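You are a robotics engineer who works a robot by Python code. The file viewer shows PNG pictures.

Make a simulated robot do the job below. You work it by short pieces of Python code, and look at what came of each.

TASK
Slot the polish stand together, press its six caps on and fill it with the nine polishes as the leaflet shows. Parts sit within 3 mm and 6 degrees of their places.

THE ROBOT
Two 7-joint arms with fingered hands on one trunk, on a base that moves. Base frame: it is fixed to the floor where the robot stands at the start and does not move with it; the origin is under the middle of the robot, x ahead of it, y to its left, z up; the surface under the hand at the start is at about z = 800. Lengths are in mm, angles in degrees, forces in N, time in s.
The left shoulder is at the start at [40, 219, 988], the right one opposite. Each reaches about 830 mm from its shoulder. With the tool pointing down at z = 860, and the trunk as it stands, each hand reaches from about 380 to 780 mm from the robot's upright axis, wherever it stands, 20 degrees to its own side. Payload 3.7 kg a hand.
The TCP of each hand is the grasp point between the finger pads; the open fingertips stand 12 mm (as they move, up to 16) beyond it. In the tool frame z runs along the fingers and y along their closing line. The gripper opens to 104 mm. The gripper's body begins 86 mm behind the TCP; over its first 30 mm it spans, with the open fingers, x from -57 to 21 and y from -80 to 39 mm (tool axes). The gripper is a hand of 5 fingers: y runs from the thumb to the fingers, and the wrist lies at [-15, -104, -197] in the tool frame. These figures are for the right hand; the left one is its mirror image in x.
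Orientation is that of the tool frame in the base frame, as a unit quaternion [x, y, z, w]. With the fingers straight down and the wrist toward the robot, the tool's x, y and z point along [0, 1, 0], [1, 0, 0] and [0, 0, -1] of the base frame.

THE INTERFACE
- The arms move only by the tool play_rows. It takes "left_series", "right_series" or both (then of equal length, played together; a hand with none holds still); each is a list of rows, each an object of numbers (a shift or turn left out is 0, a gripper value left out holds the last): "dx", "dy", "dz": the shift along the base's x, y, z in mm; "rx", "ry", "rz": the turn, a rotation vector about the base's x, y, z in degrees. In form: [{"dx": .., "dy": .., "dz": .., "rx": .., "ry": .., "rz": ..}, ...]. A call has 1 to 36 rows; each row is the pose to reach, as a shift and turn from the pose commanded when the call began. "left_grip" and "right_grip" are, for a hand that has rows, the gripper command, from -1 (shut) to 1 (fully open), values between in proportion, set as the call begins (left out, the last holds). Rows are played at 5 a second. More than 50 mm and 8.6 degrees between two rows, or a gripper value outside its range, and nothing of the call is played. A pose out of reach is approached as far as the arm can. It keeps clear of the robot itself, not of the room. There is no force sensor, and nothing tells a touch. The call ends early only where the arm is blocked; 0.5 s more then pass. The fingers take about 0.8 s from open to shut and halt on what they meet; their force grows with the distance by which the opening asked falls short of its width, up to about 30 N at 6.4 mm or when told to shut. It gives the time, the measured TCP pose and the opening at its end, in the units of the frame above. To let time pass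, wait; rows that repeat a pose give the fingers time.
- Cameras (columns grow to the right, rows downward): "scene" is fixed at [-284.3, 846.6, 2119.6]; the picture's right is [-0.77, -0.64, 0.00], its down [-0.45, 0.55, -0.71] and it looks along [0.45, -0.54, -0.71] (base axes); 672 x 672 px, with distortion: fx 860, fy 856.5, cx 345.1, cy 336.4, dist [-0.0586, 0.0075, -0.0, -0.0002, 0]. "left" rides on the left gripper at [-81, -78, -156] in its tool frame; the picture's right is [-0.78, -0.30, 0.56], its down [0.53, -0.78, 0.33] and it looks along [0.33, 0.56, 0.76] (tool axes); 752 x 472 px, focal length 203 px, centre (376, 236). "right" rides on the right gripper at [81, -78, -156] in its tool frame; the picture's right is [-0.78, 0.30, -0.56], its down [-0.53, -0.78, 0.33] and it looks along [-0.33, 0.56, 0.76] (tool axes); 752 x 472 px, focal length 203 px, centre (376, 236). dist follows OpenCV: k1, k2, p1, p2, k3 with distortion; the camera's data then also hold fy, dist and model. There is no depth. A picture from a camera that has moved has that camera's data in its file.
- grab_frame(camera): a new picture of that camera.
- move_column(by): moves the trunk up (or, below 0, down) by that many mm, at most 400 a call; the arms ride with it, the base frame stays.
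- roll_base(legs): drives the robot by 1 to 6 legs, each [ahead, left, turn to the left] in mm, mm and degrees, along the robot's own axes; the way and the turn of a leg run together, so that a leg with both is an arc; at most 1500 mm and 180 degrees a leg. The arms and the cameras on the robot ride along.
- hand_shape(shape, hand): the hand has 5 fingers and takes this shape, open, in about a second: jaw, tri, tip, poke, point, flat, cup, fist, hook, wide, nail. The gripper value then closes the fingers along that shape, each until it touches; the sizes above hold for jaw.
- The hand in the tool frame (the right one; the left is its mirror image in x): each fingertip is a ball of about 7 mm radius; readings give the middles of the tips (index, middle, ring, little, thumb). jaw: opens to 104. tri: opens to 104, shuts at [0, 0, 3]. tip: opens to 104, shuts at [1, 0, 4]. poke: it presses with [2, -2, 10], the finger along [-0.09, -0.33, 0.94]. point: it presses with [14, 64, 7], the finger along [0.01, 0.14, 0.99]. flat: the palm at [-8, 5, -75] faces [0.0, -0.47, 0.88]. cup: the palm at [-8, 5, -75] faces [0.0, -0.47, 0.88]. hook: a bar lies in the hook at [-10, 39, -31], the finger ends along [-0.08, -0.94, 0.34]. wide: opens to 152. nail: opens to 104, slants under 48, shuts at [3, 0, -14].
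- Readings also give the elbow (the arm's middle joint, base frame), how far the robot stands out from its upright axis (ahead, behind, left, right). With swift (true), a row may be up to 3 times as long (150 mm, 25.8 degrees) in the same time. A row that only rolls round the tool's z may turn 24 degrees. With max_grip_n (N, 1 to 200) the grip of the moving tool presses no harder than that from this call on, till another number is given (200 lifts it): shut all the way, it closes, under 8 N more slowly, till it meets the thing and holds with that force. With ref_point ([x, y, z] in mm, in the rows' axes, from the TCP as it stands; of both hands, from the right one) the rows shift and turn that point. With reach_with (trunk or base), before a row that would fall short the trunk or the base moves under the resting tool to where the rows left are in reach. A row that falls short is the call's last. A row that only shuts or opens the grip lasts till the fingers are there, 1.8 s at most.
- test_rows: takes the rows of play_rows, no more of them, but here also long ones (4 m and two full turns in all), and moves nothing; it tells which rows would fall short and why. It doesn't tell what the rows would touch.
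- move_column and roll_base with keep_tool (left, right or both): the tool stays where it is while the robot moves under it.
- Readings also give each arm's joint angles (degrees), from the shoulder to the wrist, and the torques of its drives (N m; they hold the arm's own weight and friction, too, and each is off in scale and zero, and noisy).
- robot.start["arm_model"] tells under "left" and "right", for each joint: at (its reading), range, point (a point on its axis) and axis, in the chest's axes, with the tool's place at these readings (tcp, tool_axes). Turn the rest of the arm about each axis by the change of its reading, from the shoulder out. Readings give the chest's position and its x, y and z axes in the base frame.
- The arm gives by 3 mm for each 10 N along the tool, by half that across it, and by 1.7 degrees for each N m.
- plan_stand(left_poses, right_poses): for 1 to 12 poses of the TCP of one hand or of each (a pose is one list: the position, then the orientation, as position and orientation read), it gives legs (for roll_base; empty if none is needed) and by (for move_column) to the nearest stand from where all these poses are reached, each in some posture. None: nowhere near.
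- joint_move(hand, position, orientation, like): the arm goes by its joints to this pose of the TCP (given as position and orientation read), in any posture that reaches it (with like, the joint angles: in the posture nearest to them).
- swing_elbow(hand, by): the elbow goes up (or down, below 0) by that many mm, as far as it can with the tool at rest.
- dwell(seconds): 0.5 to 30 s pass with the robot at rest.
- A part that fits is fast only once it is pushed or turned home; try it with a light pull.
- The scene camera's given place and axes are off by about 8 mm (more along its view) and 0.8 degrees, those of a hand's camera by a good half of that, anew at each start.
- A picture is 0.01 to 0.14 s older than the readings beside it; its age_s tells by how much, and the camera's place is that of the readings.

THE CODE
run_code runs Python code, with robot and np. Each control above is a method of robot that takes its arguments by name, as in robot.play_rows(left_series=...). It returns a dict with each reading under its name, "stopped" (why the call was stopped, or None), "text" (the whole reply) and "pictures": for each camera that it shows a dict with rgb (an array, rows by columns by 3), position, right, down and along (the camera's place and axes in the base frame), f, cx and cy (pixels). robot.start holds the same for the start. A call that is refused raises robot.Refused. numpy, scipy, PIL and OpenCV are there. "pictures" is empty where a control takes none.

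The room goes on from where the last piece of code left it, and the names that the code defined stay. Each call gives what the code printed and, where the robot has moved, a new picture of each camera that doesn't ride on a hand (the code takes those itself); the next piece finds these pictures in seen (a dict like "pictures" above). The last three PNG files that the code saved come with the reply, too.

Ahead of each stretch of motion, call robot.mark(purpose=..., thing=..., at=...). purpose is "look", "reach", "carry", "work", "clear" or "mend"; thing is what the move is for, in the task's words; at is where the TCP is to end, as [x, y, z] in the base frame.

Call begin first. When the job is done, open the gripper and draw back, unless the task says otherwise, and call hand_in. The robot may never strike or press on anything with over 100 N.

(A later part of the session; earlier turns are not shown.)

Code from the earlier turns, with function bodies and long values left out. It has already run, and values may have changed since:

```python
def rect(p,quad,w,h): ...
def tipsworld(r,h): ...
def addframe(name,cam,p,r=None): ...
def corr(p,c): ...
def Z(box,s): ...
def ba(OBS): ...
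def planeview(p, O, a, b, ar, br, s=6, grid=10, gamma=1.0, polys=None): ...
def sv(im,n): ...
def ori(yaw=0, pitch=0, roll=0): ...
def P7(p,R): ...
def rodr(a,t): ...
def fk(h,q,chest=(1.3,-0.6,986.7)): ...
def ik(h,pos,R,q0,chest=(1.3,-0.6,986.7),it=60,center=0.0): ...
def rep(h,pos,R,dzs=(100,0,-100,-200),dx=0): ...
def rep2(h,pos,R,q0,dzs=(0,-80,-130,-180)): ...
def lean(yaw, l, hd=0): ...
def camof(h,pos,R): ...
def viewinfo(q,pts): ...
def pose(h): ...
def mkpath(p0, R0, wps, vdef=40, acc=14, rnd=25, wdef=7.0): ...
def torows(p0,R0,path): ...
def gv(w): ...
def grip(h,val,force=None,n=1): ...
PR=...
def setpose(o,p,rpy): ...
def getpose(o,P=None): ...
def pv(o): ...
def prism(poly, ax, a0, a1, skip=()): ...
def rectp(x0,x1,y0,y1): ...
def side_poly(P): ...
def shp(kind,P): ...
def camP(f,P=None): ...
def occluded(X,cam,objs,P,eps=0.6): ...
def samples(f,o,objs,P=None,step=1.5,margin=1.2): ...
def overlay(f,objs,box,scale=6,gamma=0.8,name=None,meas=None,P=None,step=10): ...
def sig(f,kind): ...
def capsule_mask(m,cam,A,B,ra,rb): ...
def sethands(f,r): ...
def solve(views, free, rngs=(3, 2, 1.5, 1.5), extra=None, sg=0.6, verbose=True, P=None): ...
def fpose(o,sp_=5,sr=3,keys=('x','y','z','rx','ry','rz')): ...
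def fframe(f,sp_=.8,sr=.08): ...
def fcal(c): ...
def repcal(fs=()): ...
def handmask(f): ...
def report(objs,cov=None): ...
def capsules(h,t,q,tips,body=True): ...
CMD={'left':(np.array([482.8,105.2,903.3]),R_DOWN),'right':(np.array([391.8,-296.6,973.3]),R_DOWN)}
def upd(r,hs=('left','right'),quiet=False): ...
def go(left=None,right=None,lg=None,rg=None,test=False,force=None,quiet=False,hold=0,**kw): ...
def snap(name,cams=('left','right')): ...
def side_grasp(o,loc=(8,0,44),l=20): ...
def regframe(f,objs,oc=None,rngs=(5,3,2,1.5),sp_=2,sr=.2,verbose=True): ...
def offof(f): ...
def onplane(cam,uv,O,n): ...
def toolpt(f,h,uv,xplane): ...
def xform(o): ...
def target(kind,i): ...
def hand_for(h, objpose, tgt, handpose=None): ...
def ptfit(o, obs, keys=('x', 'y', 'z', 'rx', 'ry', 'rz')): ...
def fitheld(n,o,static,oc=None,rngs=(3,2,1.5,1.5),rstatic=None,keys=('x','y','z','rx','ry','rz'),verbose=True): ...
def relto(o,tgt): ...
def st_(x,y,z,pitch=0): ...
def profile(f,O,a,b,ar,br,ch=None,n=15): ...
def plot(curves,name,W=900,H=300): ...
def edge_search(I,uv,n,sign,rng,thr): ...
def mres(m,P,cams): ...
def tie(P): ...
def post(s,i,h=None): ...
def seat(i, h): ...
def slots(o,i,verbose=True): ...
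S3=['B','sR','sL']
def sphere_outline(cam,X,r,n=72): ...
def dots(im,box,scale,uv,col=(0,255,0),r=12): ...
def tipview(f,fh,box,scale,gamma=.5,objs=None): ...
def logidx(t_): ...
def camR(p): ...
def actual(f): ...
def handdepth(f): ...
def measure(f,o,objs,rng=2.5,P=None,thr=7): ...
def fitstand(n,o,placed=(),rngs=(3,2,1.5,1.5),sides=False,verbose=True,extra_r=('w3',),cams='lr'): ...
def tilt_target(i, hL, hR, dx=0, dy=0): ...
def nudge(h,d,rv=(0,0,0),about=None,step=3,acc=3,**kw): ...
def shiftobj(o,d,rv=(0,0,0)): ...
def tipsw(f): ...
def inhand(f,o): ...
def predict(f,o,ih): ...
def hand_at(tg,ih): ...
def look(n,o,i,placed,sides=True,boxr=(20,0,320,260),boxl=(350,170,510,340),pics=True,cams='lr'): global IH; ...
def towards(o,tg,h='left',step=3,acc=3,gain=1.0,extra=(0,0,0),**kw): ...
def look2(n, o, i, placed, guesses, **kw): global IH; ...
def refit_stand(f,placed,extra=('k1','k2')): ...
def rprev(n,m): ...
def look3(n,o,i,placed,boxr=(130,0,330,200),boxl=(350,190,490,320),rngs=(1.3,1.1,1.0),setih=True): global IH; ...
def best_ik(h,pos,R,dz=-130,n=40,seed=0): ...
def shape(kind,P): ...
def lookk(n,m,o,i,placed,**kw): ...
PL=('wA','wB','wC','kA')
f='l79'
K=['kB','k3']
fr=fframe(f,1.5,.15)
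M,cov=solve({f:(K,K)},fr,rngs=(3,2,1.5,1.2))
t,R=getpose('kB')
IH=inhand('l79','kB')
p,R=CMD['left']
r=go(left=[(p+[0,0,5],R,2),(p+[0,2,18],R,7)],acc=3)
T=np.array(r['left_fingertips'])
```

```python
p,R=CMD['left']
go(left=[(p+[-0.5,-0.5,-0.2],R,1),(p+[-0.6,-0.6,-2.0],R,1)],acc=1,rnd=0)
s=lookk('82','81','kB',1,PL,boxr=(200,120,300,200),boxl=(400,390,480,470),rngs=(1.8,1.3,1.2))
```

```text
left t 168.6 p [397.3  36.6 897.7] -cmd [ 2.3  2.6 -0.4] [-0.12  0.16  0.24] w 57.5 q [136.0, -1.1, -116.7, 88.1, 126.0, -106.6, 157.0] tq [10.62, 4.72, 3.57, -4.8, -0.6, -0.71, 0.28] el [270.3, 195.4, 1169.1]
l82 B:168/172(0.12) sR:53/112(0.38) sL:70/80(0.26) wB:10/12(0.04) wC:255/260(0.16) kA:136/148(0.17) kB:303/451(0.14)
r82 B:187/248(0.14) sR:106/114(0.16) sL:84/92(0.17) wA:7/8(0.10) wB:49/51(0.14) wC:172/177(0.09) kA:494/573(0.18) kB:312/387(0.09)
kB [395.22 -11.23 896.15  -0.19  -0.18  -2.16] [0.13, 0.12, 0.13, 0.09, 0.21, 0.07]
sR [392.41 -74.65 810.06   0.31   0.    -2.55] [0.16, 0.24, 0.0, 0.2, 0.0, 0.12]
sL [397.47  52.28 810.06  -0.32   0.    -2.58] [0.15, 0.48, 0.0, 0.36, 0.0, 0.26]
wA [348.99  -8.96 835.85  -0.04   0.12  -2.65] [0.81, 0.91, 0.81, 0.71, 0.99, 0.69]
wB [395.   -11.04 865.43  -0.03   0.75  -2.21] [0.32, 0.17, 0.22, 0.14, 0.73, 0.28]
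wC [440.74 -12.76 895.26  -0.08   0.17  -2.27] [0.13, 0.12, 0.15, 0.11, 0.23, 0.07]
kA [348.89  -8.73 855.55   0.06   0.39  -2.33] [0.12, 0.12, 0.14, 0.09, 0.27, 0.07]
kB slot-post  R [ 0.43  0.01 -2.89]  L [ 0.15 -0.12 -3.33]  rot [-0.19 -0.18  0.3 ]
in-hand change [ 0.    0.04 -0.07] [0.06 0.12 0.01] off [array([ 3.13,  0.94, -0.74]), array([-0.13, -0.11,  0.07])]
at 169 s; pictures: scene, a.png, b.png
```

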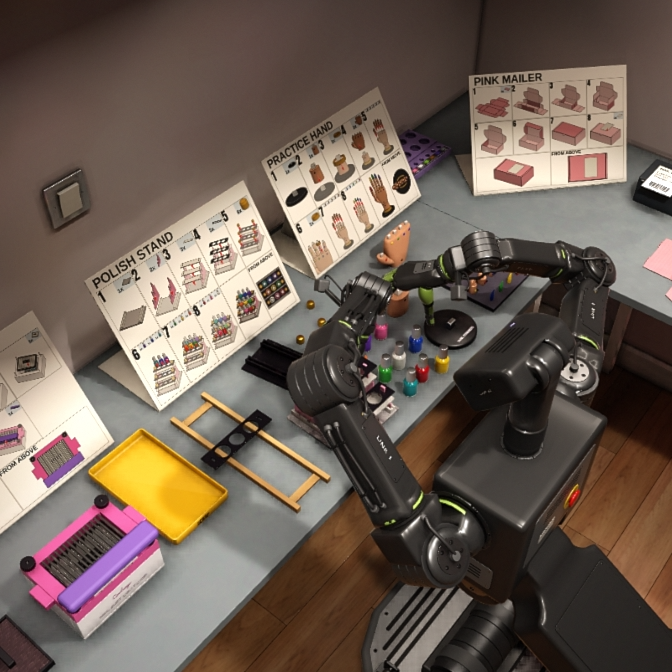

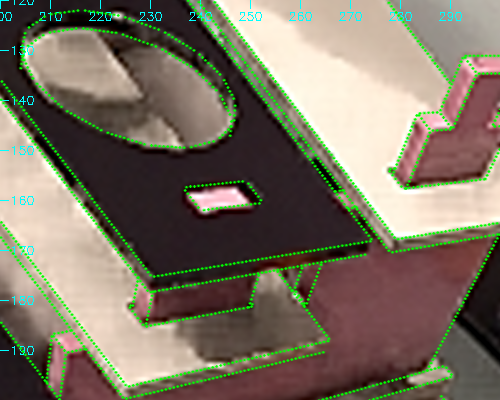

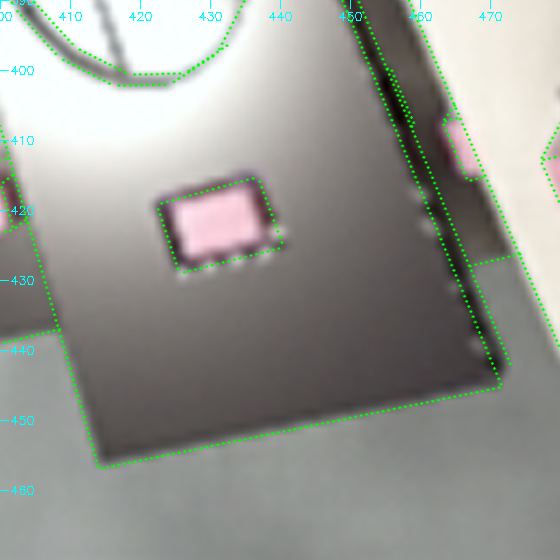

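```python
nudge('left',[-0.1,-0.2,-10.8],step=3.6,acc=3)
s=lookk('83','82','kB',1,PL,boxr=(90,0,300,220),boxl=(400,390,480,470),rngs=(1.8,1.3,1.2))
```

```text
left t 169.7 p [397.3  35.9 888.1] -cmd [2.4 2.1 0.8] [-0.11  0.27  0.24] w 57.7 q [135.2, -1.3, -117.1, 88.9, 125.6, -105.6, 157.8] tq [10.52, 4.39, 3.19, -4.9, -0.63, -0.83, 0.23] el [269.8, 193.4, 1167.5]
l83 B:168/177(0.12) sR:87/165(0.20) sL:73/85(0.22) wB:1/1(0.05) wC:223/272(0.13) kA:146/171(0.10) kB:296/444(0.24)
r83 B:192/252(0.14) sR:119/123(0.17) sL:85/98(0.20) wA:7/8(0.10) wB:22/36(0.17) wC:171/173(0.08) kA:498/574(0.18) kB:284/371(0.07)
kB [395.64 -11.21 886.41  -0.49  -0.25  -2.44] [0.12, 0.11, 0.12, 0.11, 0.23, 0.07]
sR [392.54 -74.99 810.06   0.01   0.    -2.4 ] [0.14, 0.18, 0.0, 0.14, 0.0, 0.09]
sL [397.54  52.39 810.06  -0.08   0.    -2.49] [0.14, 0.35, 0.0, 0.27, 0.0, 0.19]
wA [349.07  -8.98 835.86  -0.1    0.11  -2.53] [0.81, 0.91, 0.81, 0.71, 0.99, 0.68]
wB [394.97 -11.11 865.52  -0.     0.79  -2.34] [0.84, 0.3, 0.41, 0.21, 0.97, 0.63]
wC [440.68 -12.78 895.42  -0.08   0.13  -2.28] [0.13, 0.12, 0.13, 0.1, 0.23, 0.07]
kA [349.01  -8.73 855.48   0.03   0.29  -2.32] [0.12, 0.11, 0.13, 0.08, 0.27, 0.07]
kB slot-post  R [  0.4   -0.07 -12.3 ]  L [  0.83   0.15 -13.39]  rot [-0.49 -0.25  0.02]
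in-hand change [-0.19  0.11  0.04] [ 0.34 -0.08  0.23] off [array([3.49, 1.06, 0.4 ]), array([-0.08, -0.1 ,  0.02])]
at 170 s; pictures: scene, a.png, b.png
```

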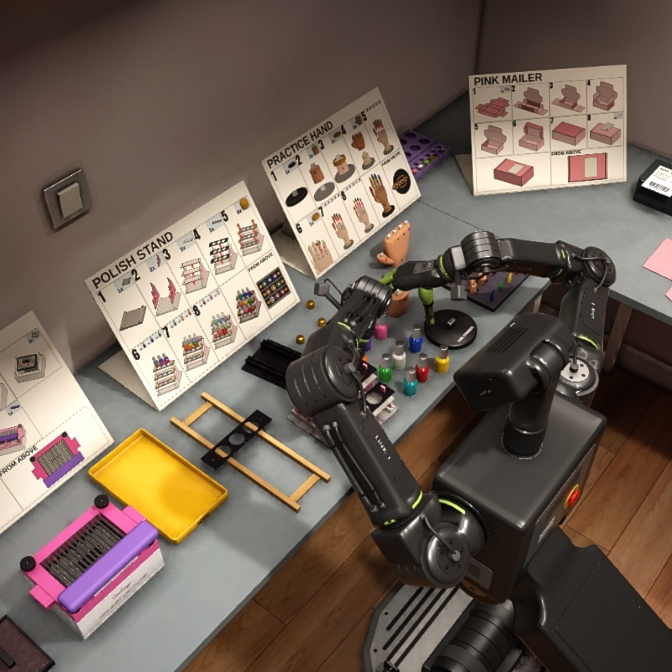

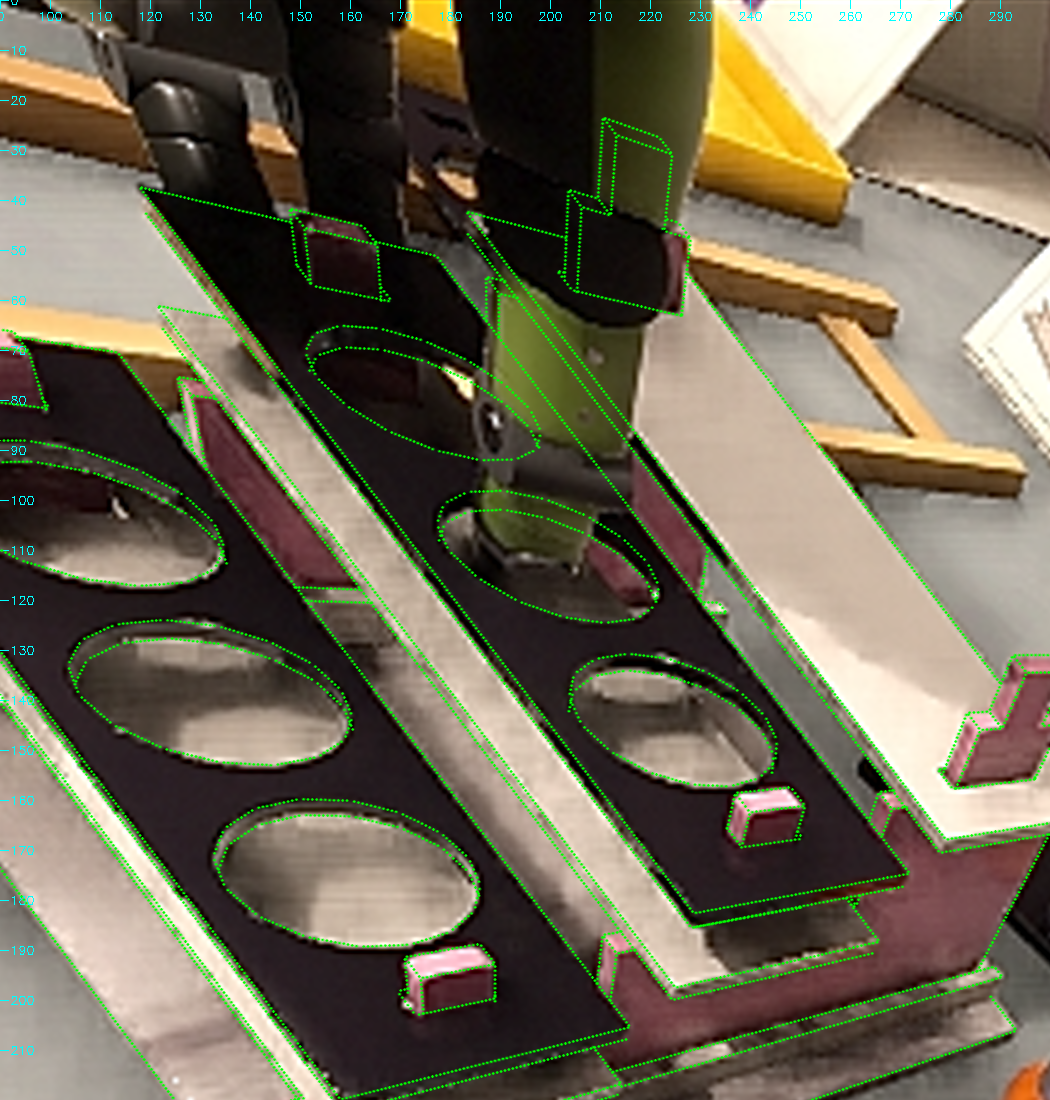

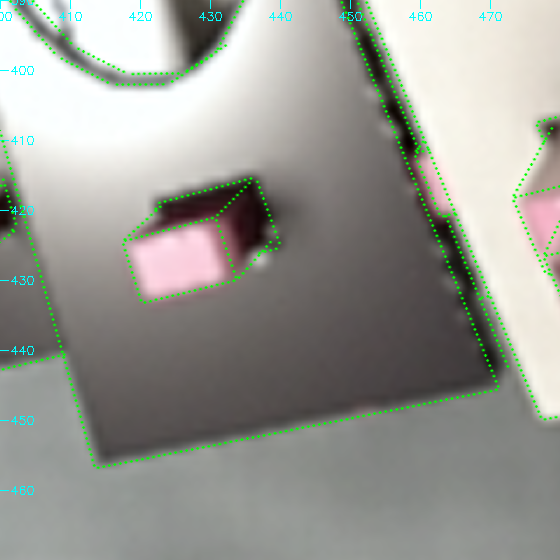

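```python
robot.mark(purpose='clear',thing='middle black rail',at=[396,36,930])
p0,R0=CMD['left']
go(left=[(p0+[-0.3,0,-0.8],R0,2)],lg=gv(69),force=200,hold=2)
p0,R0=CMD['left']
tk,Rk=getpose('k3'); yawk=pv('k3')[5]; Rg=ori(90+yawk+0.1)
c=tk+Rk.apply([0.3,77.7+6.5-42,0])-np.array([2.5,2.0,0])
robot.mark(purpose='reach',thing='top black rail',at=[508,205,819])
W=[(p0+[0,0,18],R0,10),(p0+[0,8,45],R0,25),([415,160,935],Rg,40),([c[0]-12,c[1]-4,890],Rg,38),([c[0],c[1],830],Rg,16)]
go(left=W)
snap('84'); rprev('84','83')
setpose('kB',seat(1,PR['hs'])[0],[0,0,-2.4]); PL=('wA','wB','wC','kA','kB')
refit_stand('r84',PL,extra=())
overlay('r84',S3+list(PL),(20,0,330,260),3.2,name='a.png')
f='l84'; K=['k3']; M,cov=regframe(f,K,rngs=(4,3,2,1.5,1.2))
print(offof(f),actual(f)[0]-getpose('k3')[0],{k:round(v,2) for k,v in cov.items()}); t,R=getpose('k3'); print(R.inv().apply(tipsw(f)-t).round(1))
sv(tipview(f,f,(330,170,560,470),3.5,objs=K,gamma=.6),'b.png')
```

```text
left t 171.4 p [396.5  36.5 886.6] -cmd [1.9 2.7 0.1] [-0.    0.04  0.24] w 68.2 q [135.2, -1.2, -117.1, 89.2, 125.6, -105.5, 158.0] tq [10.85, 4.81, 3.26, -4.66, -0.54, -0.83, 0.31] el [269.9, 196.0, 1167.6]
left t 174.7 p [508.3 214.5 830.6] -cmd [2.2 3.3 0.6] [-0.23  0.23 -0.22] w 68.2 q [126.8, 18.4, -131.8, 86.5, 104.9, -97.2, 139.9] tq [12.86, 0.55, 4.18, -4.09, -0.9, -0.53, 0.25] el [293.1, 306.9, 1124.1]
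r84 B:219/278(0.16) sR:128/131(0.17) sL:141/145(0.22) wA:9/9(0.08) wB:20/20(0.14) wC:235/235(0.07) kA:501/553(0.18) kB:425/482(0.08)
B [395.67 -11.23 808.61   0.     0.    -2.66] [0.45, 0.4, 0.0, 0.0, 0.0, 0.16]
sR [392.16 -74.98 810.06   0.1    0.    -2.61] [0.41, 0.44, 0.0, 0.22, 0.0, 0.18]
sL [397.42  52.63 810.06   0.28   0.    -2.41] [0.43, 0.5, 0.0, 0.29, 0.0, 0.24]
wA [348.87  -9.03 835.73  -0.13   0.12  -2.7 ] [0.82, 0.91, 0.81, 0.72, 0.99, 0.7]
wB [395.01 -11.23 865.43  -0.06   0.74  -2.3 ] [0.86, 0.7, 0.71, 0.27, 0.97, 0.73]
wC [440.58 -12.99 895.24   0.01   0.18  -2.29] [0.58, 0.62, 0.55, 0.21, 0.28, 0.22]
kA [348.96  -8.18 854.86   0.27  -0.13  -2.34] [0.4, 0.46, 0.35, 0.13, 0.28, 0.14]
kB [394.66 -11.25 885.18   0.16   0.08  -2.33] [0.43, 0.51, 0.39, 0.15, 0.26, 0.15]
l84 k3:204/442(0.18)
(array([ 3.29280737,  2.423403  , -0.35580963]), array([-0.14197198,  0.15966741, -0.1759968 ])) [ 1.34418449 42.62086718 12.17283625] {'fr.l84.0': np.float64(0.54), 'fr.l84.1': np.float64(0.61), 'fr.l84.2': np.float64(0.41), 'fr.l84.3': np.float64(0.16), 'fr.l84.4': np.float64(0.18), 'fr.l84.5': np.float64(0.11)}
[[ 10.1  84.7   8.1]
 [ -7.9  85.2   7.5]
 [-23.9  35.8  67.1]
 [-35.2  32.6  74.6]
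 [  1.1   0.6   9.1]]
at 175 s; pictures: scene, a.png, b.png
```

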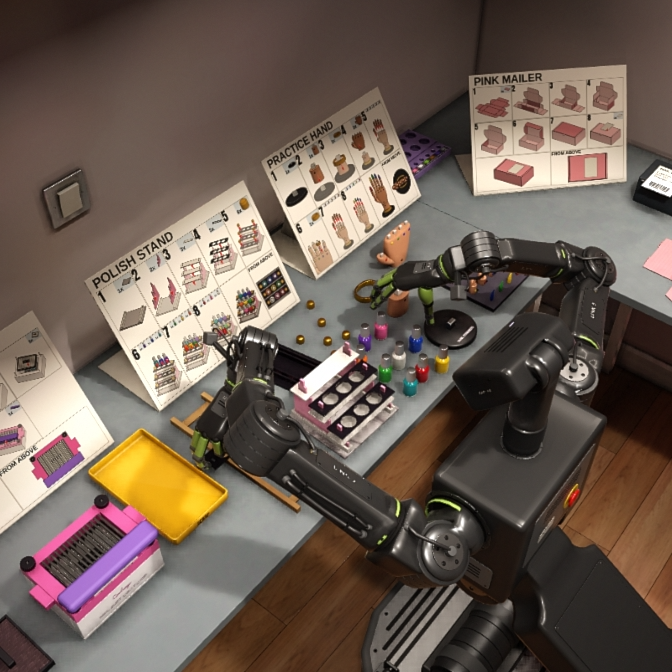

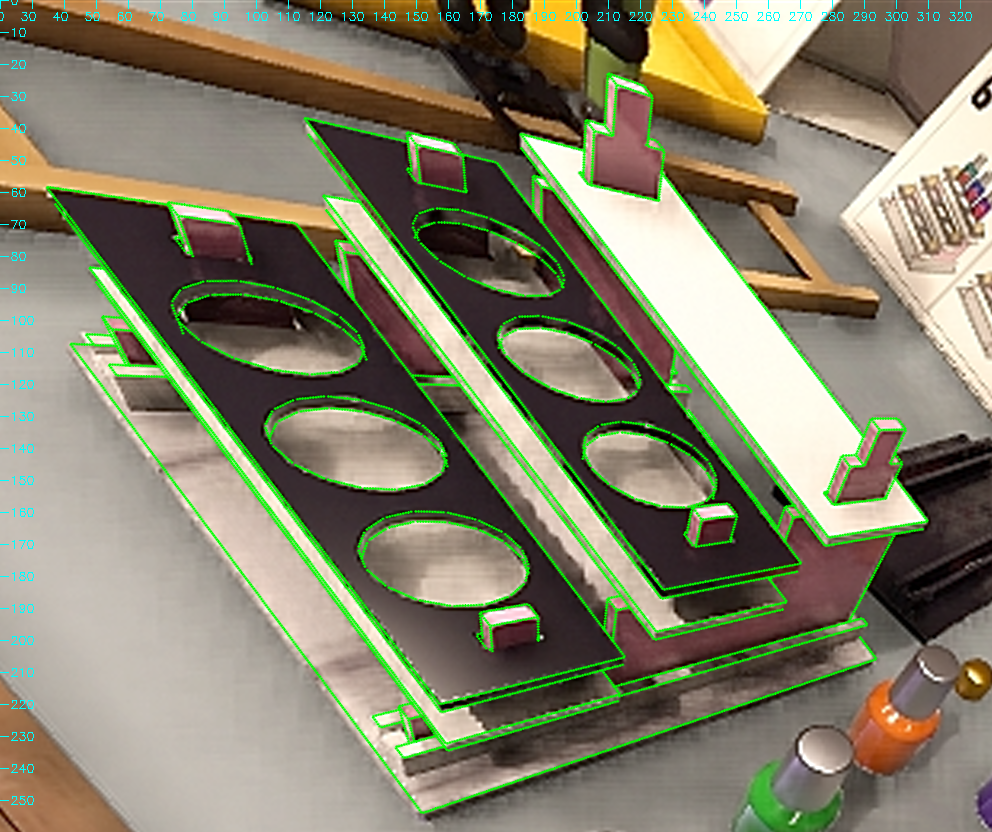

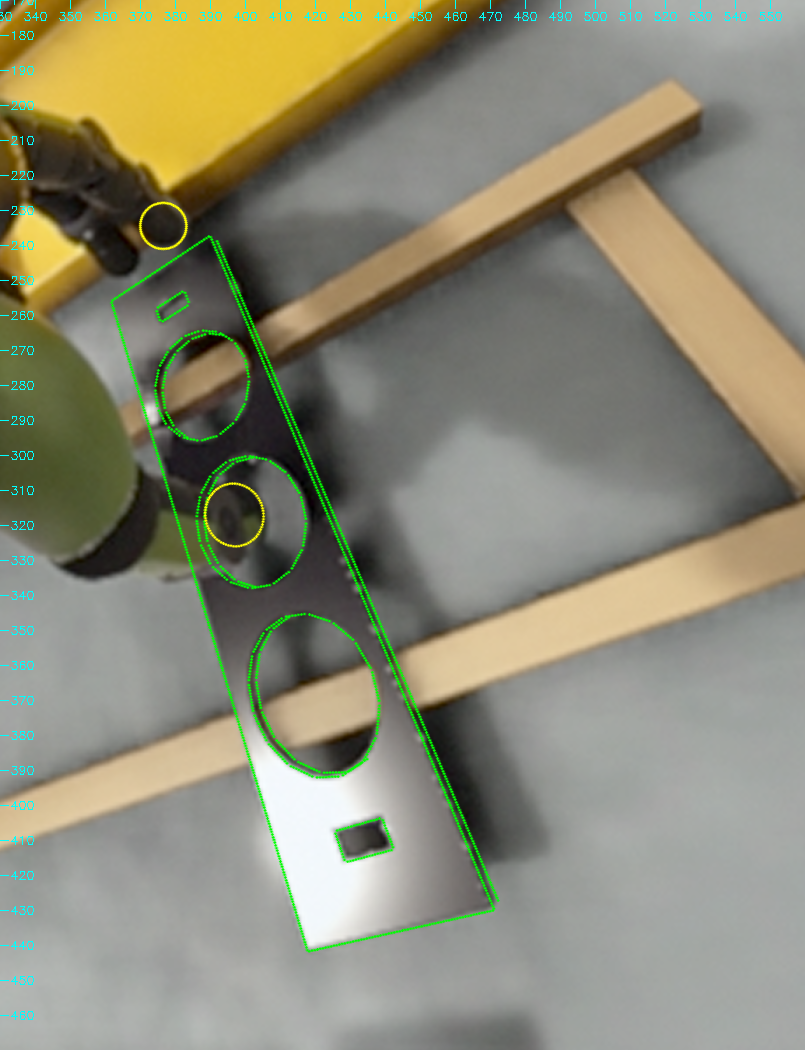

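```python
p,R=CMD['left']
go(left=[(p+[-1,-1,-4.2],R,3),(p+[-1.3,-5,-7.9],R,3),(p+[-1.3,-8.5,-10.7],R,3)],acc=3)
snap('85'); f='l85'
for k in range(6): PR['fr.l85.%d'%k]=PR['fr.l84.%d'%k]
PR['k3.y']=actual(f)[0][1]+42.3-7.3-77.7
fr={'fr.l85.%d'%k:(None,1.0 if k<3 else .12) for k in range(6)}; fr.update(fpose('k3',3,2,keys=('x','y','rz')))
M,cov=solve({f:(K,K)},fr,rngs=(4,3,2,1.5,1.2)); report(K,cov); print(cov['fr.l85.2'])
print(offof(f),actual(f)[0]-getpose('k3')[0]); t,R=getpose('k3'); print(R.inv().apply(tipsw(f)-t).round(1))
sv(tipview(f,f,(330,170,560,470),3.5,objs=K,gamma=.6),'b.png')
```

```text
left t 176.3 p [505.9 202.2 818.9] -cmd [ 1.1 -0.5 -0.4] [-0.23  0.23 -0.33] w 68.2 q [125.4, 17.1, -131.3, 86.9, 105.0, -96.6, 142.0] tq [13.03, 0.4, 4.35, -4.92, -0.71, -0.78, 0.28] el [298.8, 297.8, 1116.6]
l85 k3:207/472(0.15)
k3 [509.41 160.28 817.47   0.     0.     0.21] [1.0, 1.01, 0.0, 0.0, 0.0, 0.15]
0.2938709181063783
(array([ 3.66990613,  0.56279763, -1.47668978]), array([-0.13854512,  0.14910825, -0.25039485])) [-0.94204698 42.97883241  0.35195611]
[[  8.7  85.   -3.7]
 [ -9.3  85.7  -4.3]
 [-25.8  36.4  55.2]
 [-37.1  33.4  62.8]
 [ -1.2   1.   -2.7]]
at 176 s; pictures: scene, b.png
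```

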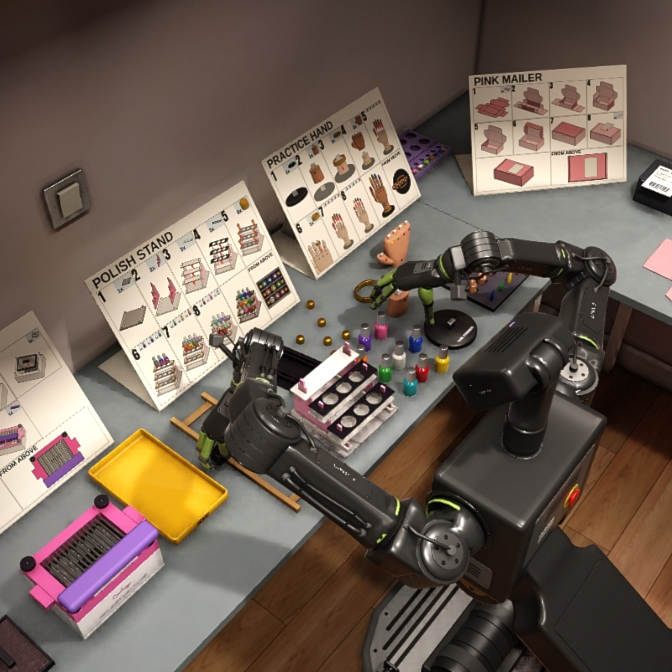

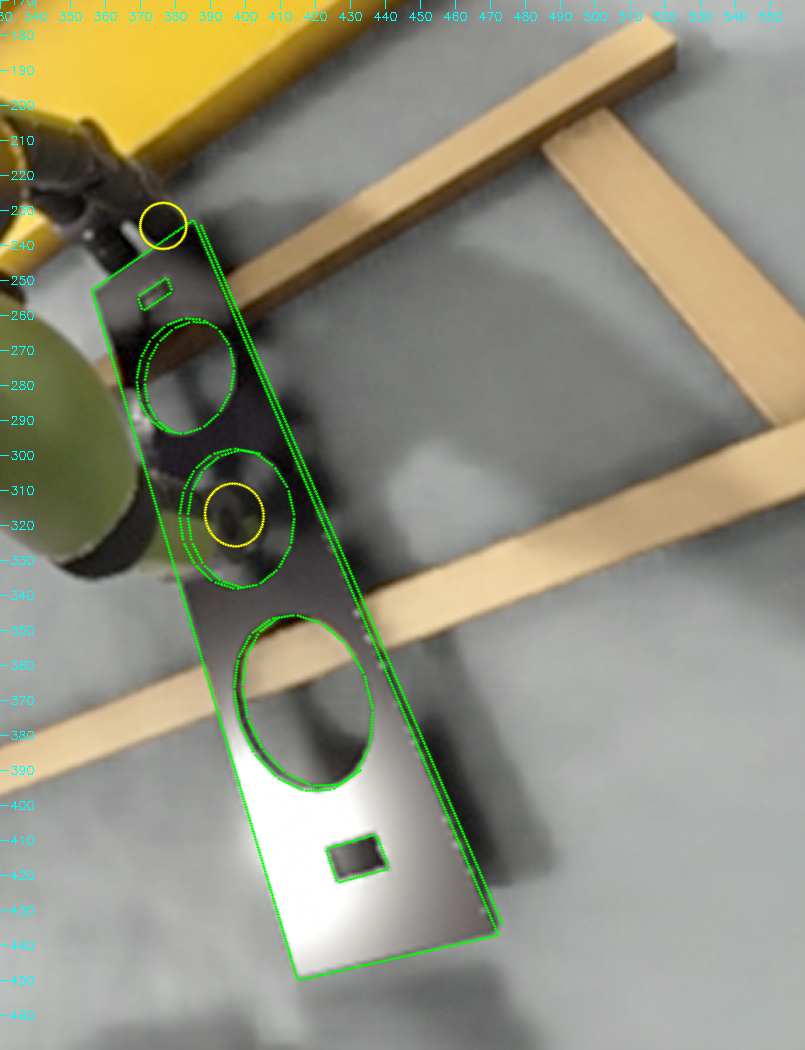

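```python
nudge('left',[0.8,0,1.3],step=2)
snap('86',('left',)); f='l86'
fr={'fr.l86.%d'%k:(0,2.0 if k<3 else .15) for k in range(6)}
for k in range(6): PR['fr.l86.%d'%k]=PR['fr.l85.%d'%k]
M,cov=solve({f:(K,K)},fr,rngs=(3,2,1.5,1.2)); d=actual(f)[0]-getpose('k3')[0]; print(d)
if 0.9<d[2]<2.3:
    grip('left',-1,force=7,n=5)
    snap('87'); f='l87'
    for k in range(6): PR['fr.l87.%d'%k]=PR['fr.l86.%d'%k]
    setpose('kC',getpose('k3')[0],pv('k3')[3:]); PR['kC.y']=actual(f)[0][1]-46.6; K=['kC']
    fr={'fr.l87.%d'%k:(None,.5 if k<3 else .08) for k in range(6)}; fr.update(fpose('kC',2,2))
    M,cov=solve({f:(K,K)},fr,rngs=(3,2,1.5,1.2)); report(['kC'],cov)
    print(offof(f),actual(f)[0]-getpose('kC')[0]); t,R=getpose('kC'); print(R.inv().apply(tipsw(f)-t).round(1))
    sv(tipview(f,f,(330,190,560,470),3.5,objs=K,gamma=.6),'a.png')
```

```text
left t 176.8 p [508.1 203.  819.8] -cmd [ 2.5  0.3 -0.8] [-0.23  0.23 -0.33] w 68.2 q [125.4, 17.2, -131.3, 86.6, 105.0, -96.7, 141.7] tq [13.88, 1.5, 4.39, -4.08, -0.78, -0.77, 0.23] el [298.8, 297.8, 1116.6]
l86 k3:207/465(0.19)
[-0.34727004 43.60711282  1.52374897]
left t 178.4 p [508.1 203.1 820.2] -cmd [ 2.5  0.4 -0.4] [-0.23  0.23 -0.33] w 58.7 q [125.5, 17.2, -131.3, 86.6, 105.0, -96.7, 141.7] tq [13.63, 0.49, 4.46, -3.74, -0.73, -0.55, 0.27] el [300.5, 299.6, 1117.2]
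  tips [[-8.9, 37.4, 3.7], [9.1, 36.9, 3.5], [25.1, -7.2, -62.6], [35.9, -6.5, -69.0], [0.7, -36.7, 2.8]]
l87 kC:214/462(0.19)
kC [508.91 157.73 817.5    0.12  -0.06  -0.03] [0.57, 0.55, 0.68, 0.44, 0.49, 0.21]
(array([ 3.46089913,  1.35320347, -1.35085758]), array([-0.11924789,  0.15915725, -0.2380751 ])) [ 0.15194698 46.31944165  1.75367939]
[[  9.3  83.6  -2.2]
 [ -8.7  83.3  -2. ]
 [-24.8  39.6  64.4]
 [-35.6  40.4  70.8]
 [ -0.9   9.6  -1. ]]
at 178 s; pictures: scene, a.png
```

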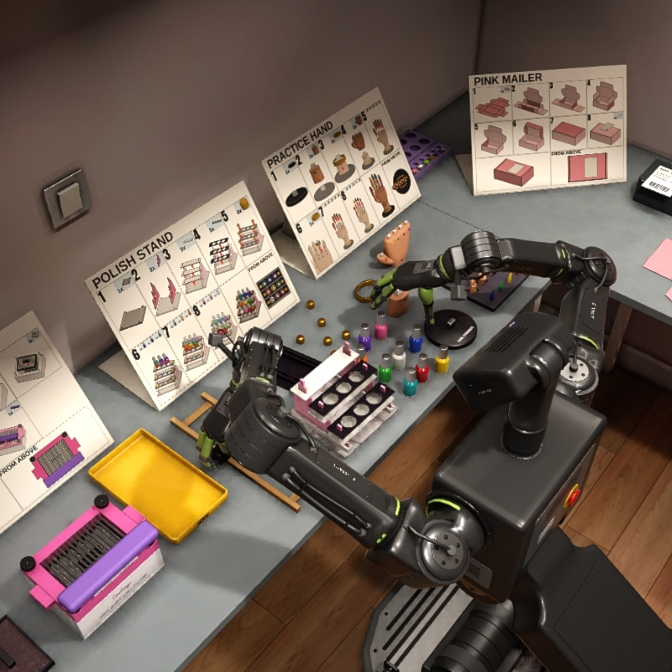

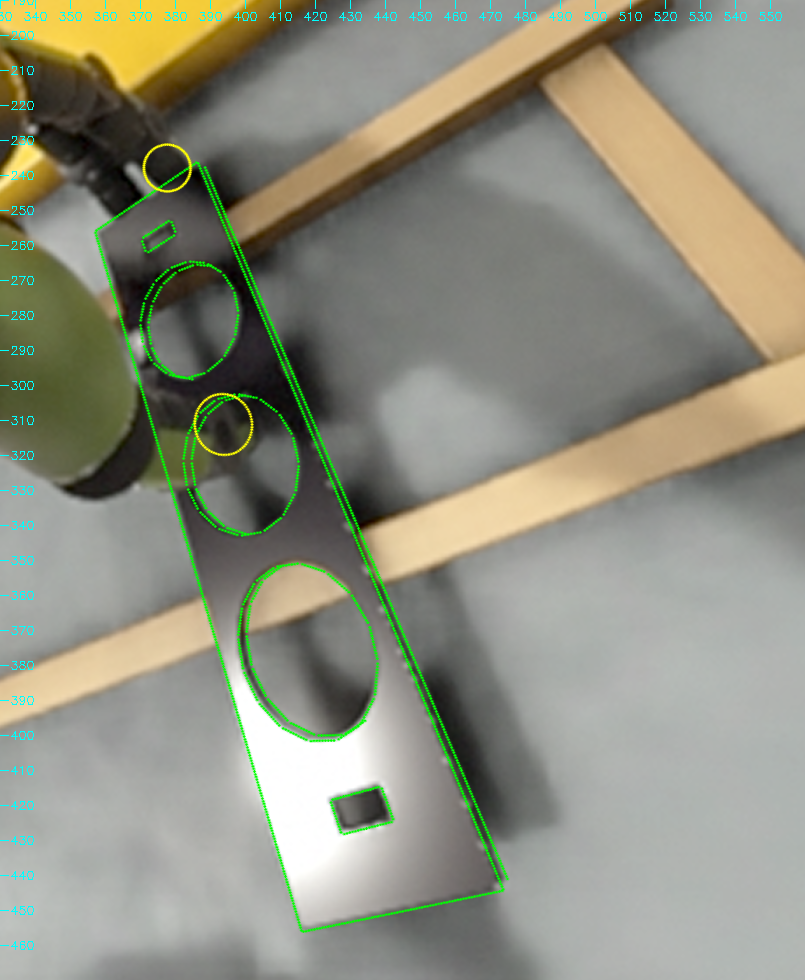

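```python
robot.mark(purpose='carry',thing='top black rail',at=[442,33,917])
IH=inhand('l87','kC')
p,R=CMD['left']
r=go(left=[(p+[0,0,5],R,2),(p+[0,0,18],R,7)],acc=3)
T=np.array(r['left_fingertips']); print(T)
if T[0][1]-T[4][1]>70:
    tg=tilt_target(2,4,4.5); p1,R1=hand_at(tg,IH); p1=p1-np.array([3.0,0.8,0.3]); print(p1,R1.as_euler('xyz',degrees=True))
    p0,R0=CMD['left']
    W=[(p0+[0,-8,45],R0,20),([498,115,935],R1,26),(p1+[22,12,14],R1,24),(p1+[0,0,11],R1,12),(p1,R1,6)]
    go(left=W,acc=8,test=True); go(left=W,acc=8)
    s=lookk('88','84','kC',2,PL,boxr=(150,0,340,190),boxl=(340,220,480,470),rngs=(2.5,1.8,1.3,1.2))
```

```text
left t 179.9 p [507.2 203.1 837.7] -cmd [ 1.6  0.4 -0.9] [-0.23  0.23 -0.33] w 58.7 q [127.8, 16.8, -131.7, 85.8, 106.7, -97.7, 139.9] tq [13.4, 0.47, 4.11, -4.9, -0.74, -0.72, 0.21] el [293.8, 298.1, 1122.1]
[[ -8.9  37.4   3.7]
 [  9.1  36.9   3.5]
 [ 25.1  -4.8 -65. ]
 [ 37.2  -5.  -71. ]
 [  0.7 -36.7   2.8]]
[439.6364339   31.93941249 934.60331636] [-179.53135547   -0.21871668  177.1815016 ]
15 rows: every row is in reach
left fingertips at the last pose, as now bent (base frame): [[452.0, 70.0, 930.0], [434.0, 71.0, 930.0], [416.0, 30.0, 1000.0], [404.0, 31.0, 1005.0], [439.0, -4.0, 932.0]]
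left t 183.3 p [441.1  31.5 934.5] -cmd [ 1.5 -0.4 -0.1] [0.01 0.11 0.18] w 58.7 q [132.1, -2.2, -113.7, 74.0, 119.3, -114.6, 148.0] tq [11.04, 5.19, 3.56, -5.03, -0.79, -0.62, 0.23] el [283.0, 189.4, 1153.0]
l88 B:58/87(0.38) sR:34/37(0.31) sL:19/21(0.14) wC:11/22(0.28) kA:124/138(0.10) kB:70/122(0.32) kC:343/457(0.17)
r88 B:197/276(0.13) sR:104/110(0.13) sL:126/140(0.17) wA:6/8(0.08) wB:13/20(0.14) wC:163/166(0.09) kA:497/574(0.16) kB:430/480(0.08) kC:284/336(0.07)
kC [440.21 -14.32 931.82  -0.11   0.83  -2.44] [0.29, 0.18, 0.18, 0.09, 0.18, 0.08]
sR [391.94 -74.87 810.06   0.16   0.    -2.52] [0.28, 0.24, 0.0, 0.21, 0.0, 0.12]
sL [397.23  52.54 810.06   0.11   0.    -2.49] [0.25, 0.34, 0.0, 0.3, 0.0, 0.18]
wA [348.79  -9.02 835.71  -0.09   0.13  -2.78] [0.82, 0.91, 0.81, 0.71, 0.99, 0.69]
wB [394.9  -11.18 865.37  -0.07   0.78  -2.48] [0.91, 0.67, 0.72, 0.29, 0.97, 0.82]
wC [440.23 -13.02 895.3   -0.03   0.06  -2.32] [0.34, 0.25, 0.27, 0.13, 0.43, 0.14]
kA [348.52  -8.72 855.48   0.01   0.23  -2.41] [0.26, 0.14, 0.17, 0.09, 0.27, 0.08]
kB [394.23 -11.47 885.48   0.02   0.15  -2.36] [0.27, 0.15, 0.16, 0.1, 0.21, 0.09]
kC slot-post  R [-0.26 -0.97  2.76]  L [-0.13 -0.82  2.52]  rot [-0.11  0.83  0.22]
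in-hand change [0.09 0.03 0.88] [-0.28  0.97 -0.11] off [array([ 2.85,  0.  , -0.56]), array([-0.17, -0.13, -0.17])]
at 183 s; pictures: scene, a.png, b.png
```

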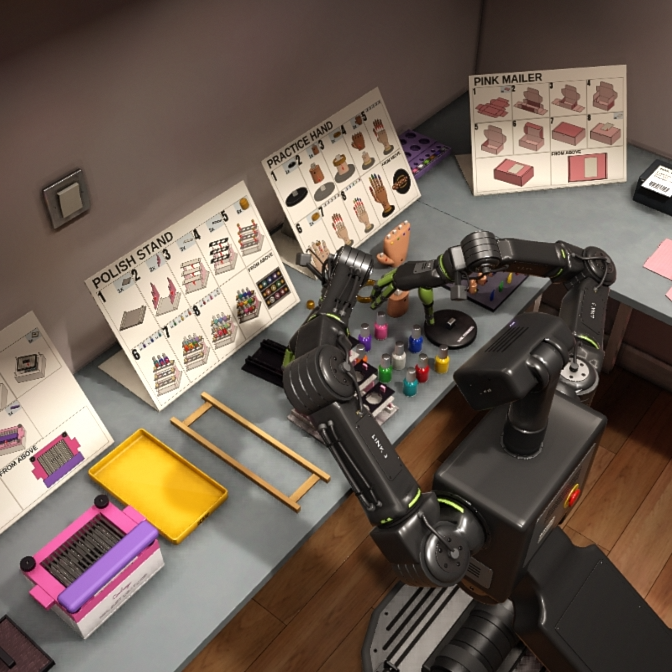

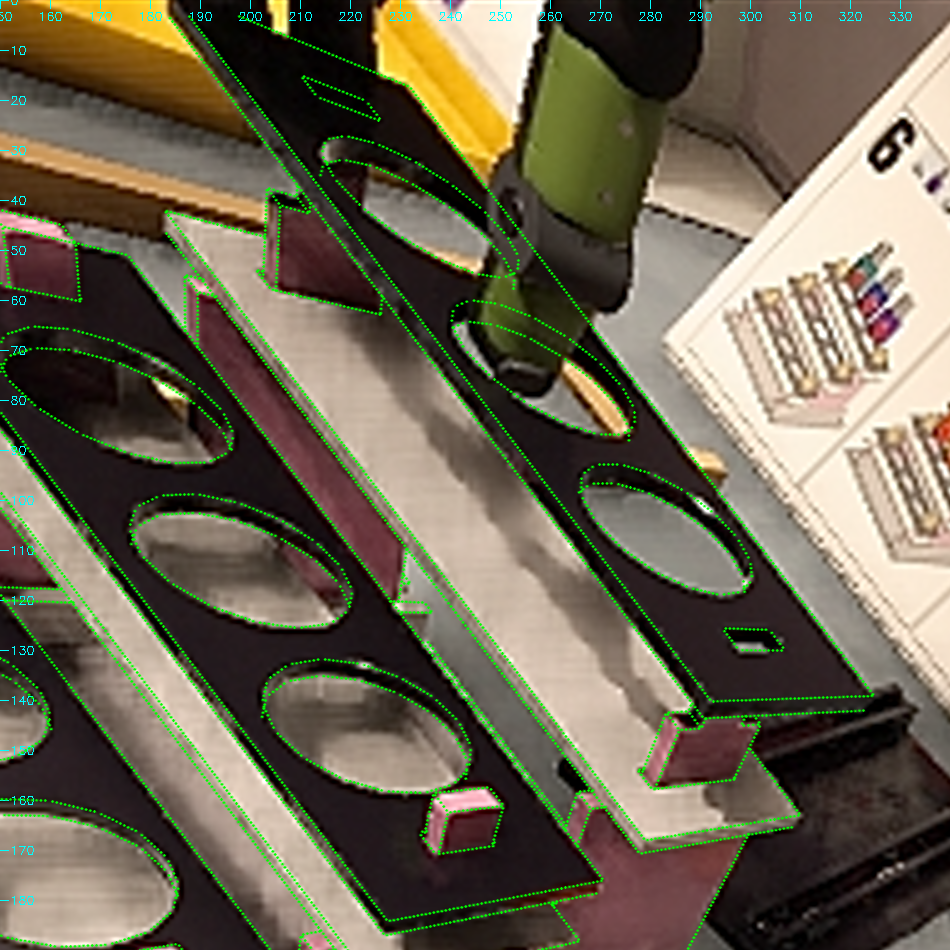

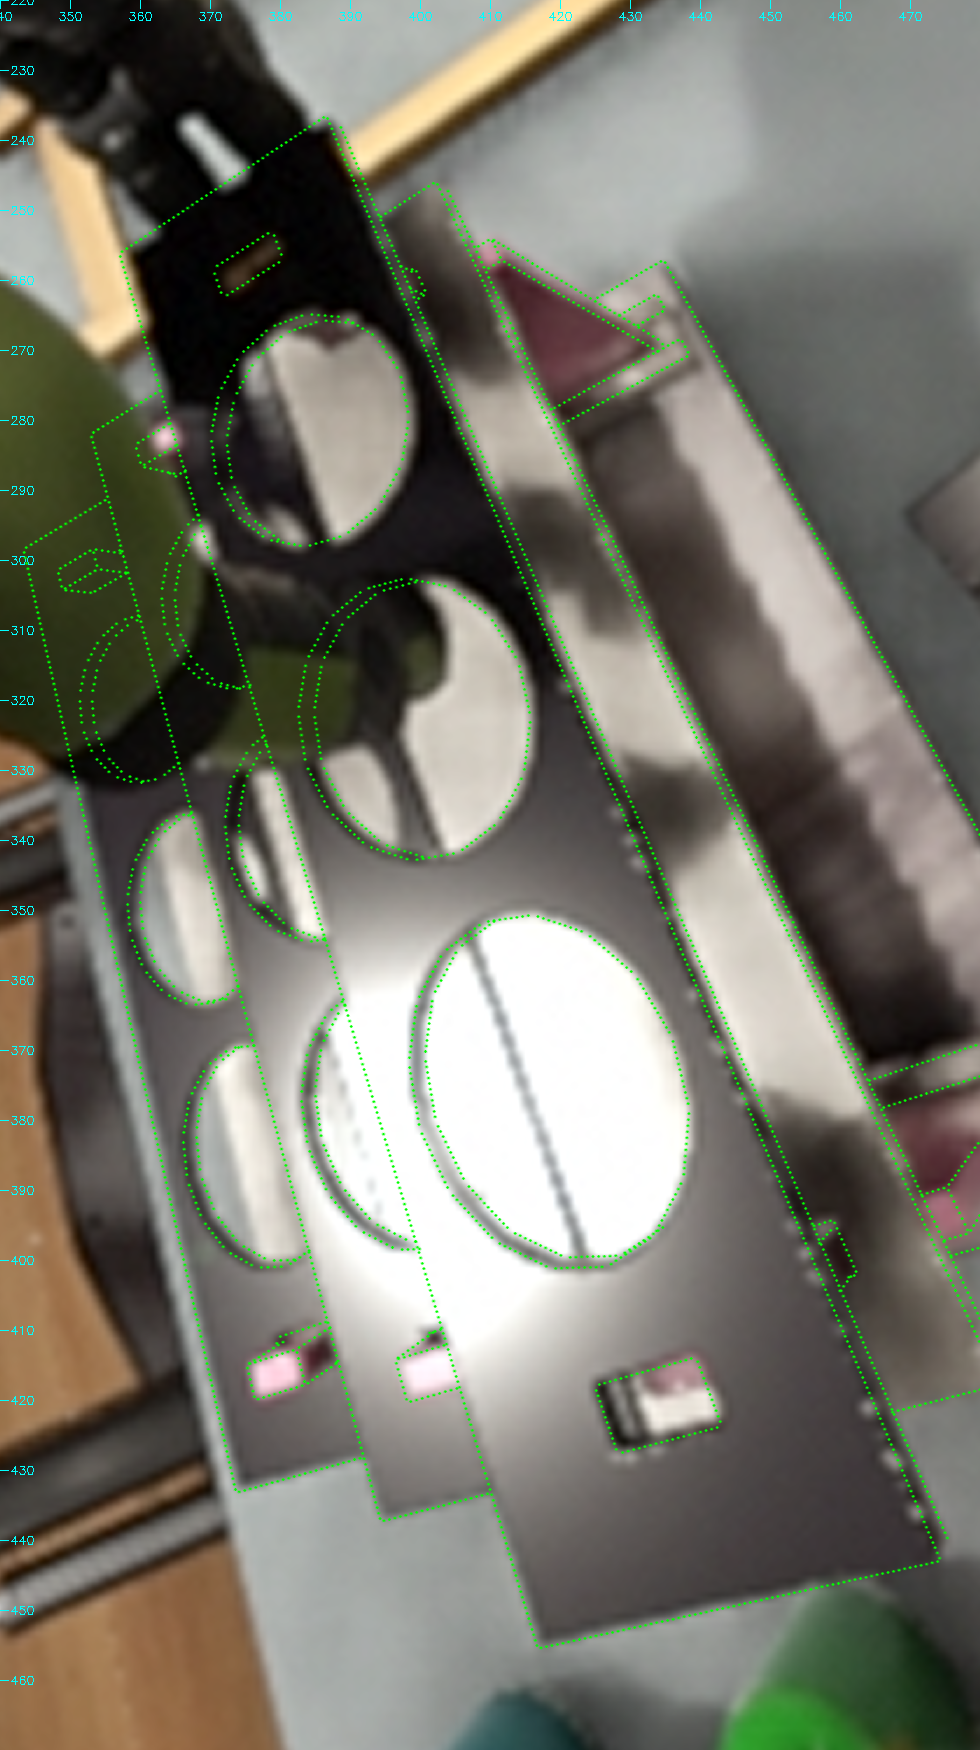

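```python
nudge('left',[0.1,0.7,-2.4],step=1.5,acc=2)
s=lookk('89','88','kC',2,PL,boxr=(250,100,340,180),boxl=(400,390,480,470),rngs=(1.5,1.2,1.2))
```

```text
left t 184.0 p [441.3  33.7 933.1] -cmd [1.6 1.1 0.9] [0.01 0.11 0.18] w 58.7 q [132.1, -1.9, -113.8, 74.6, 119.3, -114.3, 148.4] tq [11.71, 5.17, 3.17, -4.97, -0.64, -0.67, 0.29] el [280.3, 192.4, 1154.7]
l89 B:56/87(0.31) sR:36/40(0.30) sL:19/21(0.07) wC:14/22(0.33) kA:126/145(0.09) kB:79/134(0.31) kC:332/452(0.17)
r89 B:200/276(0.13) sR:102/106(0.12) sL:124/135(0.17) wA:6/7(0.08) wB:12/19(0.12) wC:162/165(0.09) kA:503/574(0.16) kB:433/480(0.08) kC:285/344(0.07)
kC [439.41 -13.21 929.81  -0.09   0.83  -2.43] [0.28, 0.17, 0.17, 0.09, 0.18, 0.08]
sR [391.73 -74.86 810.06   0.17   0.    -2.61] [0.28, 0.24, 0.0, 0.21, 0.0, 0.11]
sL [397.03  52.4  810.06   0.02   0.    -2.54] [0.25, 0.34, 0.0, 0.3, 0.0, 0.19]
wA [348.76  -8.97 835.75  -0.01   0.14  -2.83] [0.82, 0.91, 0.81, 0.71, 0.99, 0.69]
wB [395.02 -11.25 865.42  -0.07   0.77  -2.37] [0.88, 0.67, 0.7, 0.31, 0.97, 0.76]
wC [440.06 -13.1  895.28   0.04   0.04  -2.27] [0.32, 0.22, 0.24, 0.13, 0.42, 0.14]
kA [348.34  -8.79 855.53   0.01   0.28  -2.38] [0.25, 0.14, 0.17, 0.09, 0.27, 0.08]
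kB [394.06 -11.53 885.48   0.05   0.2   -2.35] [0.26, 0.14, 0.16, 0.1, 0.21, 0.09]
kC slot-post  R [-0.89  0.2   0.72]  L [-0.79  0.26  0.53]  rot [-0.09  0.83  0.23]
in-hand change [ 0.01 -0.03  0.01] [-0.02 -0.05  0.03] off [array([ 1.94,  0.44, -0.17]), array([-0.18, -0.09, -0.14])]
at 184 s; pictures: scene, a.png, b.png
```

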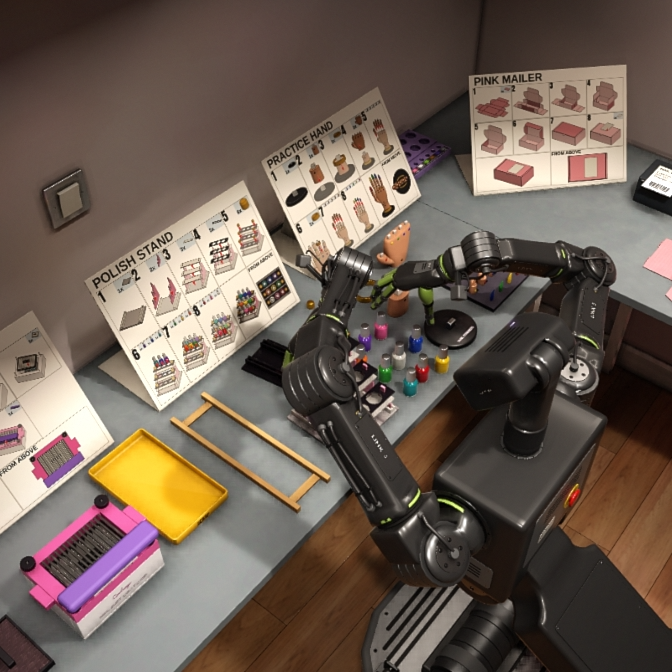

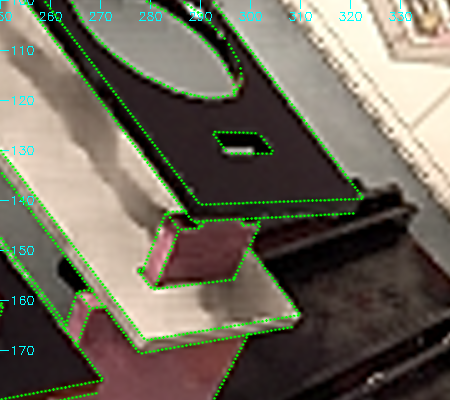

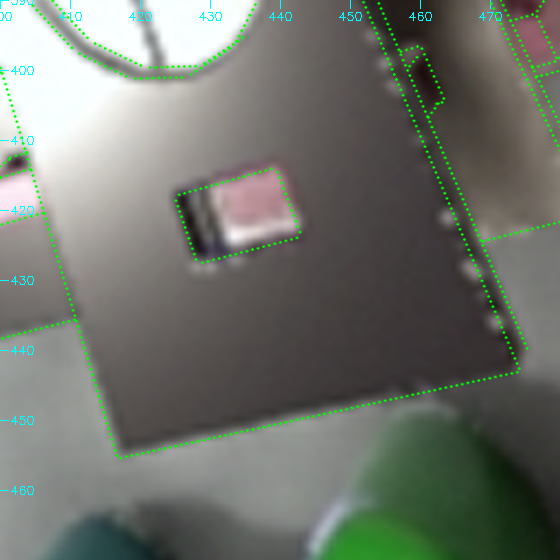

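```python
p,R=CMD['left']
go(left=[(p+[0.6,-0.15,-0.4],R,1),(p+[0.7,-0.2,-2.6],R,1.1)],acc=1.1,rnd=0)
s=lookk('90','89','kC',2,PL,boxr=(250,100,340,180),boxl=(400,390,480,470),rngs=(1.8,1.3,1.2))
```

```text
left t 185.2 p [442.1  33.3 929.9] -cmd [1.7 0.9 0.3] [0.01 0.11 0.18] w 58.7 q [131.1, -1.6, -112.8, 74.4, 118.3, -115.0, 148.7] tq [11.58, 3.96, 3.5, -5.14, -0.73, -0.65, 0.22] el [284.2, 192.0, 1154.6]
l90 B:61/91(0.25) sR:35/40(0.23) sL:19/19(0.15) wC:7/17(0.06) kA:129/146(0.07) kB:100/141(0.27) kC:295/447(0.12)
r90 B:203/277(0.12) sR:103/107(0.14) sL:123/133(0.18) wA:7/8(0.14) wB:12/19(0.14) wC:161/165(0.11) kA:510/574(0.15) kB:433/479(0.07) kC:273/337(0.08)
kC [440.49 -13.16 927.14  -0.04   0.91  -2.37] [0.28, 0.17, 0.17, 0.1, 0.19, 0.08]
sR [391.66 -74.92 810.06   0.11   0.    -2.57] [0.28, 0.24, 0.0, 0.21, 0.0, 0.11]
sL [396.99  52.45 810.06   0.1    0.    -2.56] [0.25, 0.33, 0.0, 0.3, 0.0, 0.18]
wA [348.83  -9.05 835.69  -0.15   0.1   -2.73] [0.81, 0.91, 0.81, 0.71, 0.99, 0.69]
wB [394.98 -11.2  865.42  -0.07   0.79  -2.45] [0.93, 0.67, 0.74, 0.32, 0.98, 0.85]
wC [440.06 -12.99 895.18   0.05   0.11  -2.27] [0.33, 0.23, 0.25, 0.14, 0.43, 0.14]
kA [348.28  -8.68 855.47   0.01   0.27  -2.4 ] [0.26, 0.14, 0.17, 0.09, 0.26, 0.07]
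kB [393.96 -11.5  885.52  -0.02   0.2   -2.4 ] [0.26, 0.14, 0.15, 0.09, 0.21, 0.08]
kC slot-post  R [ 0.31  0.21 -1.99]  L [ 0.25  0.49 -2.09]  rot [-0.05  0.91  0.29]
in-hand change [-0.07  0.03 -0.07] [-0.01  0.04 -0.16] off [array([ 2.32,  0.66, -0.27]), array([-0.14, -0.05, -0.24])]
at 185 s; pictures: scene, a.png, b.png
```

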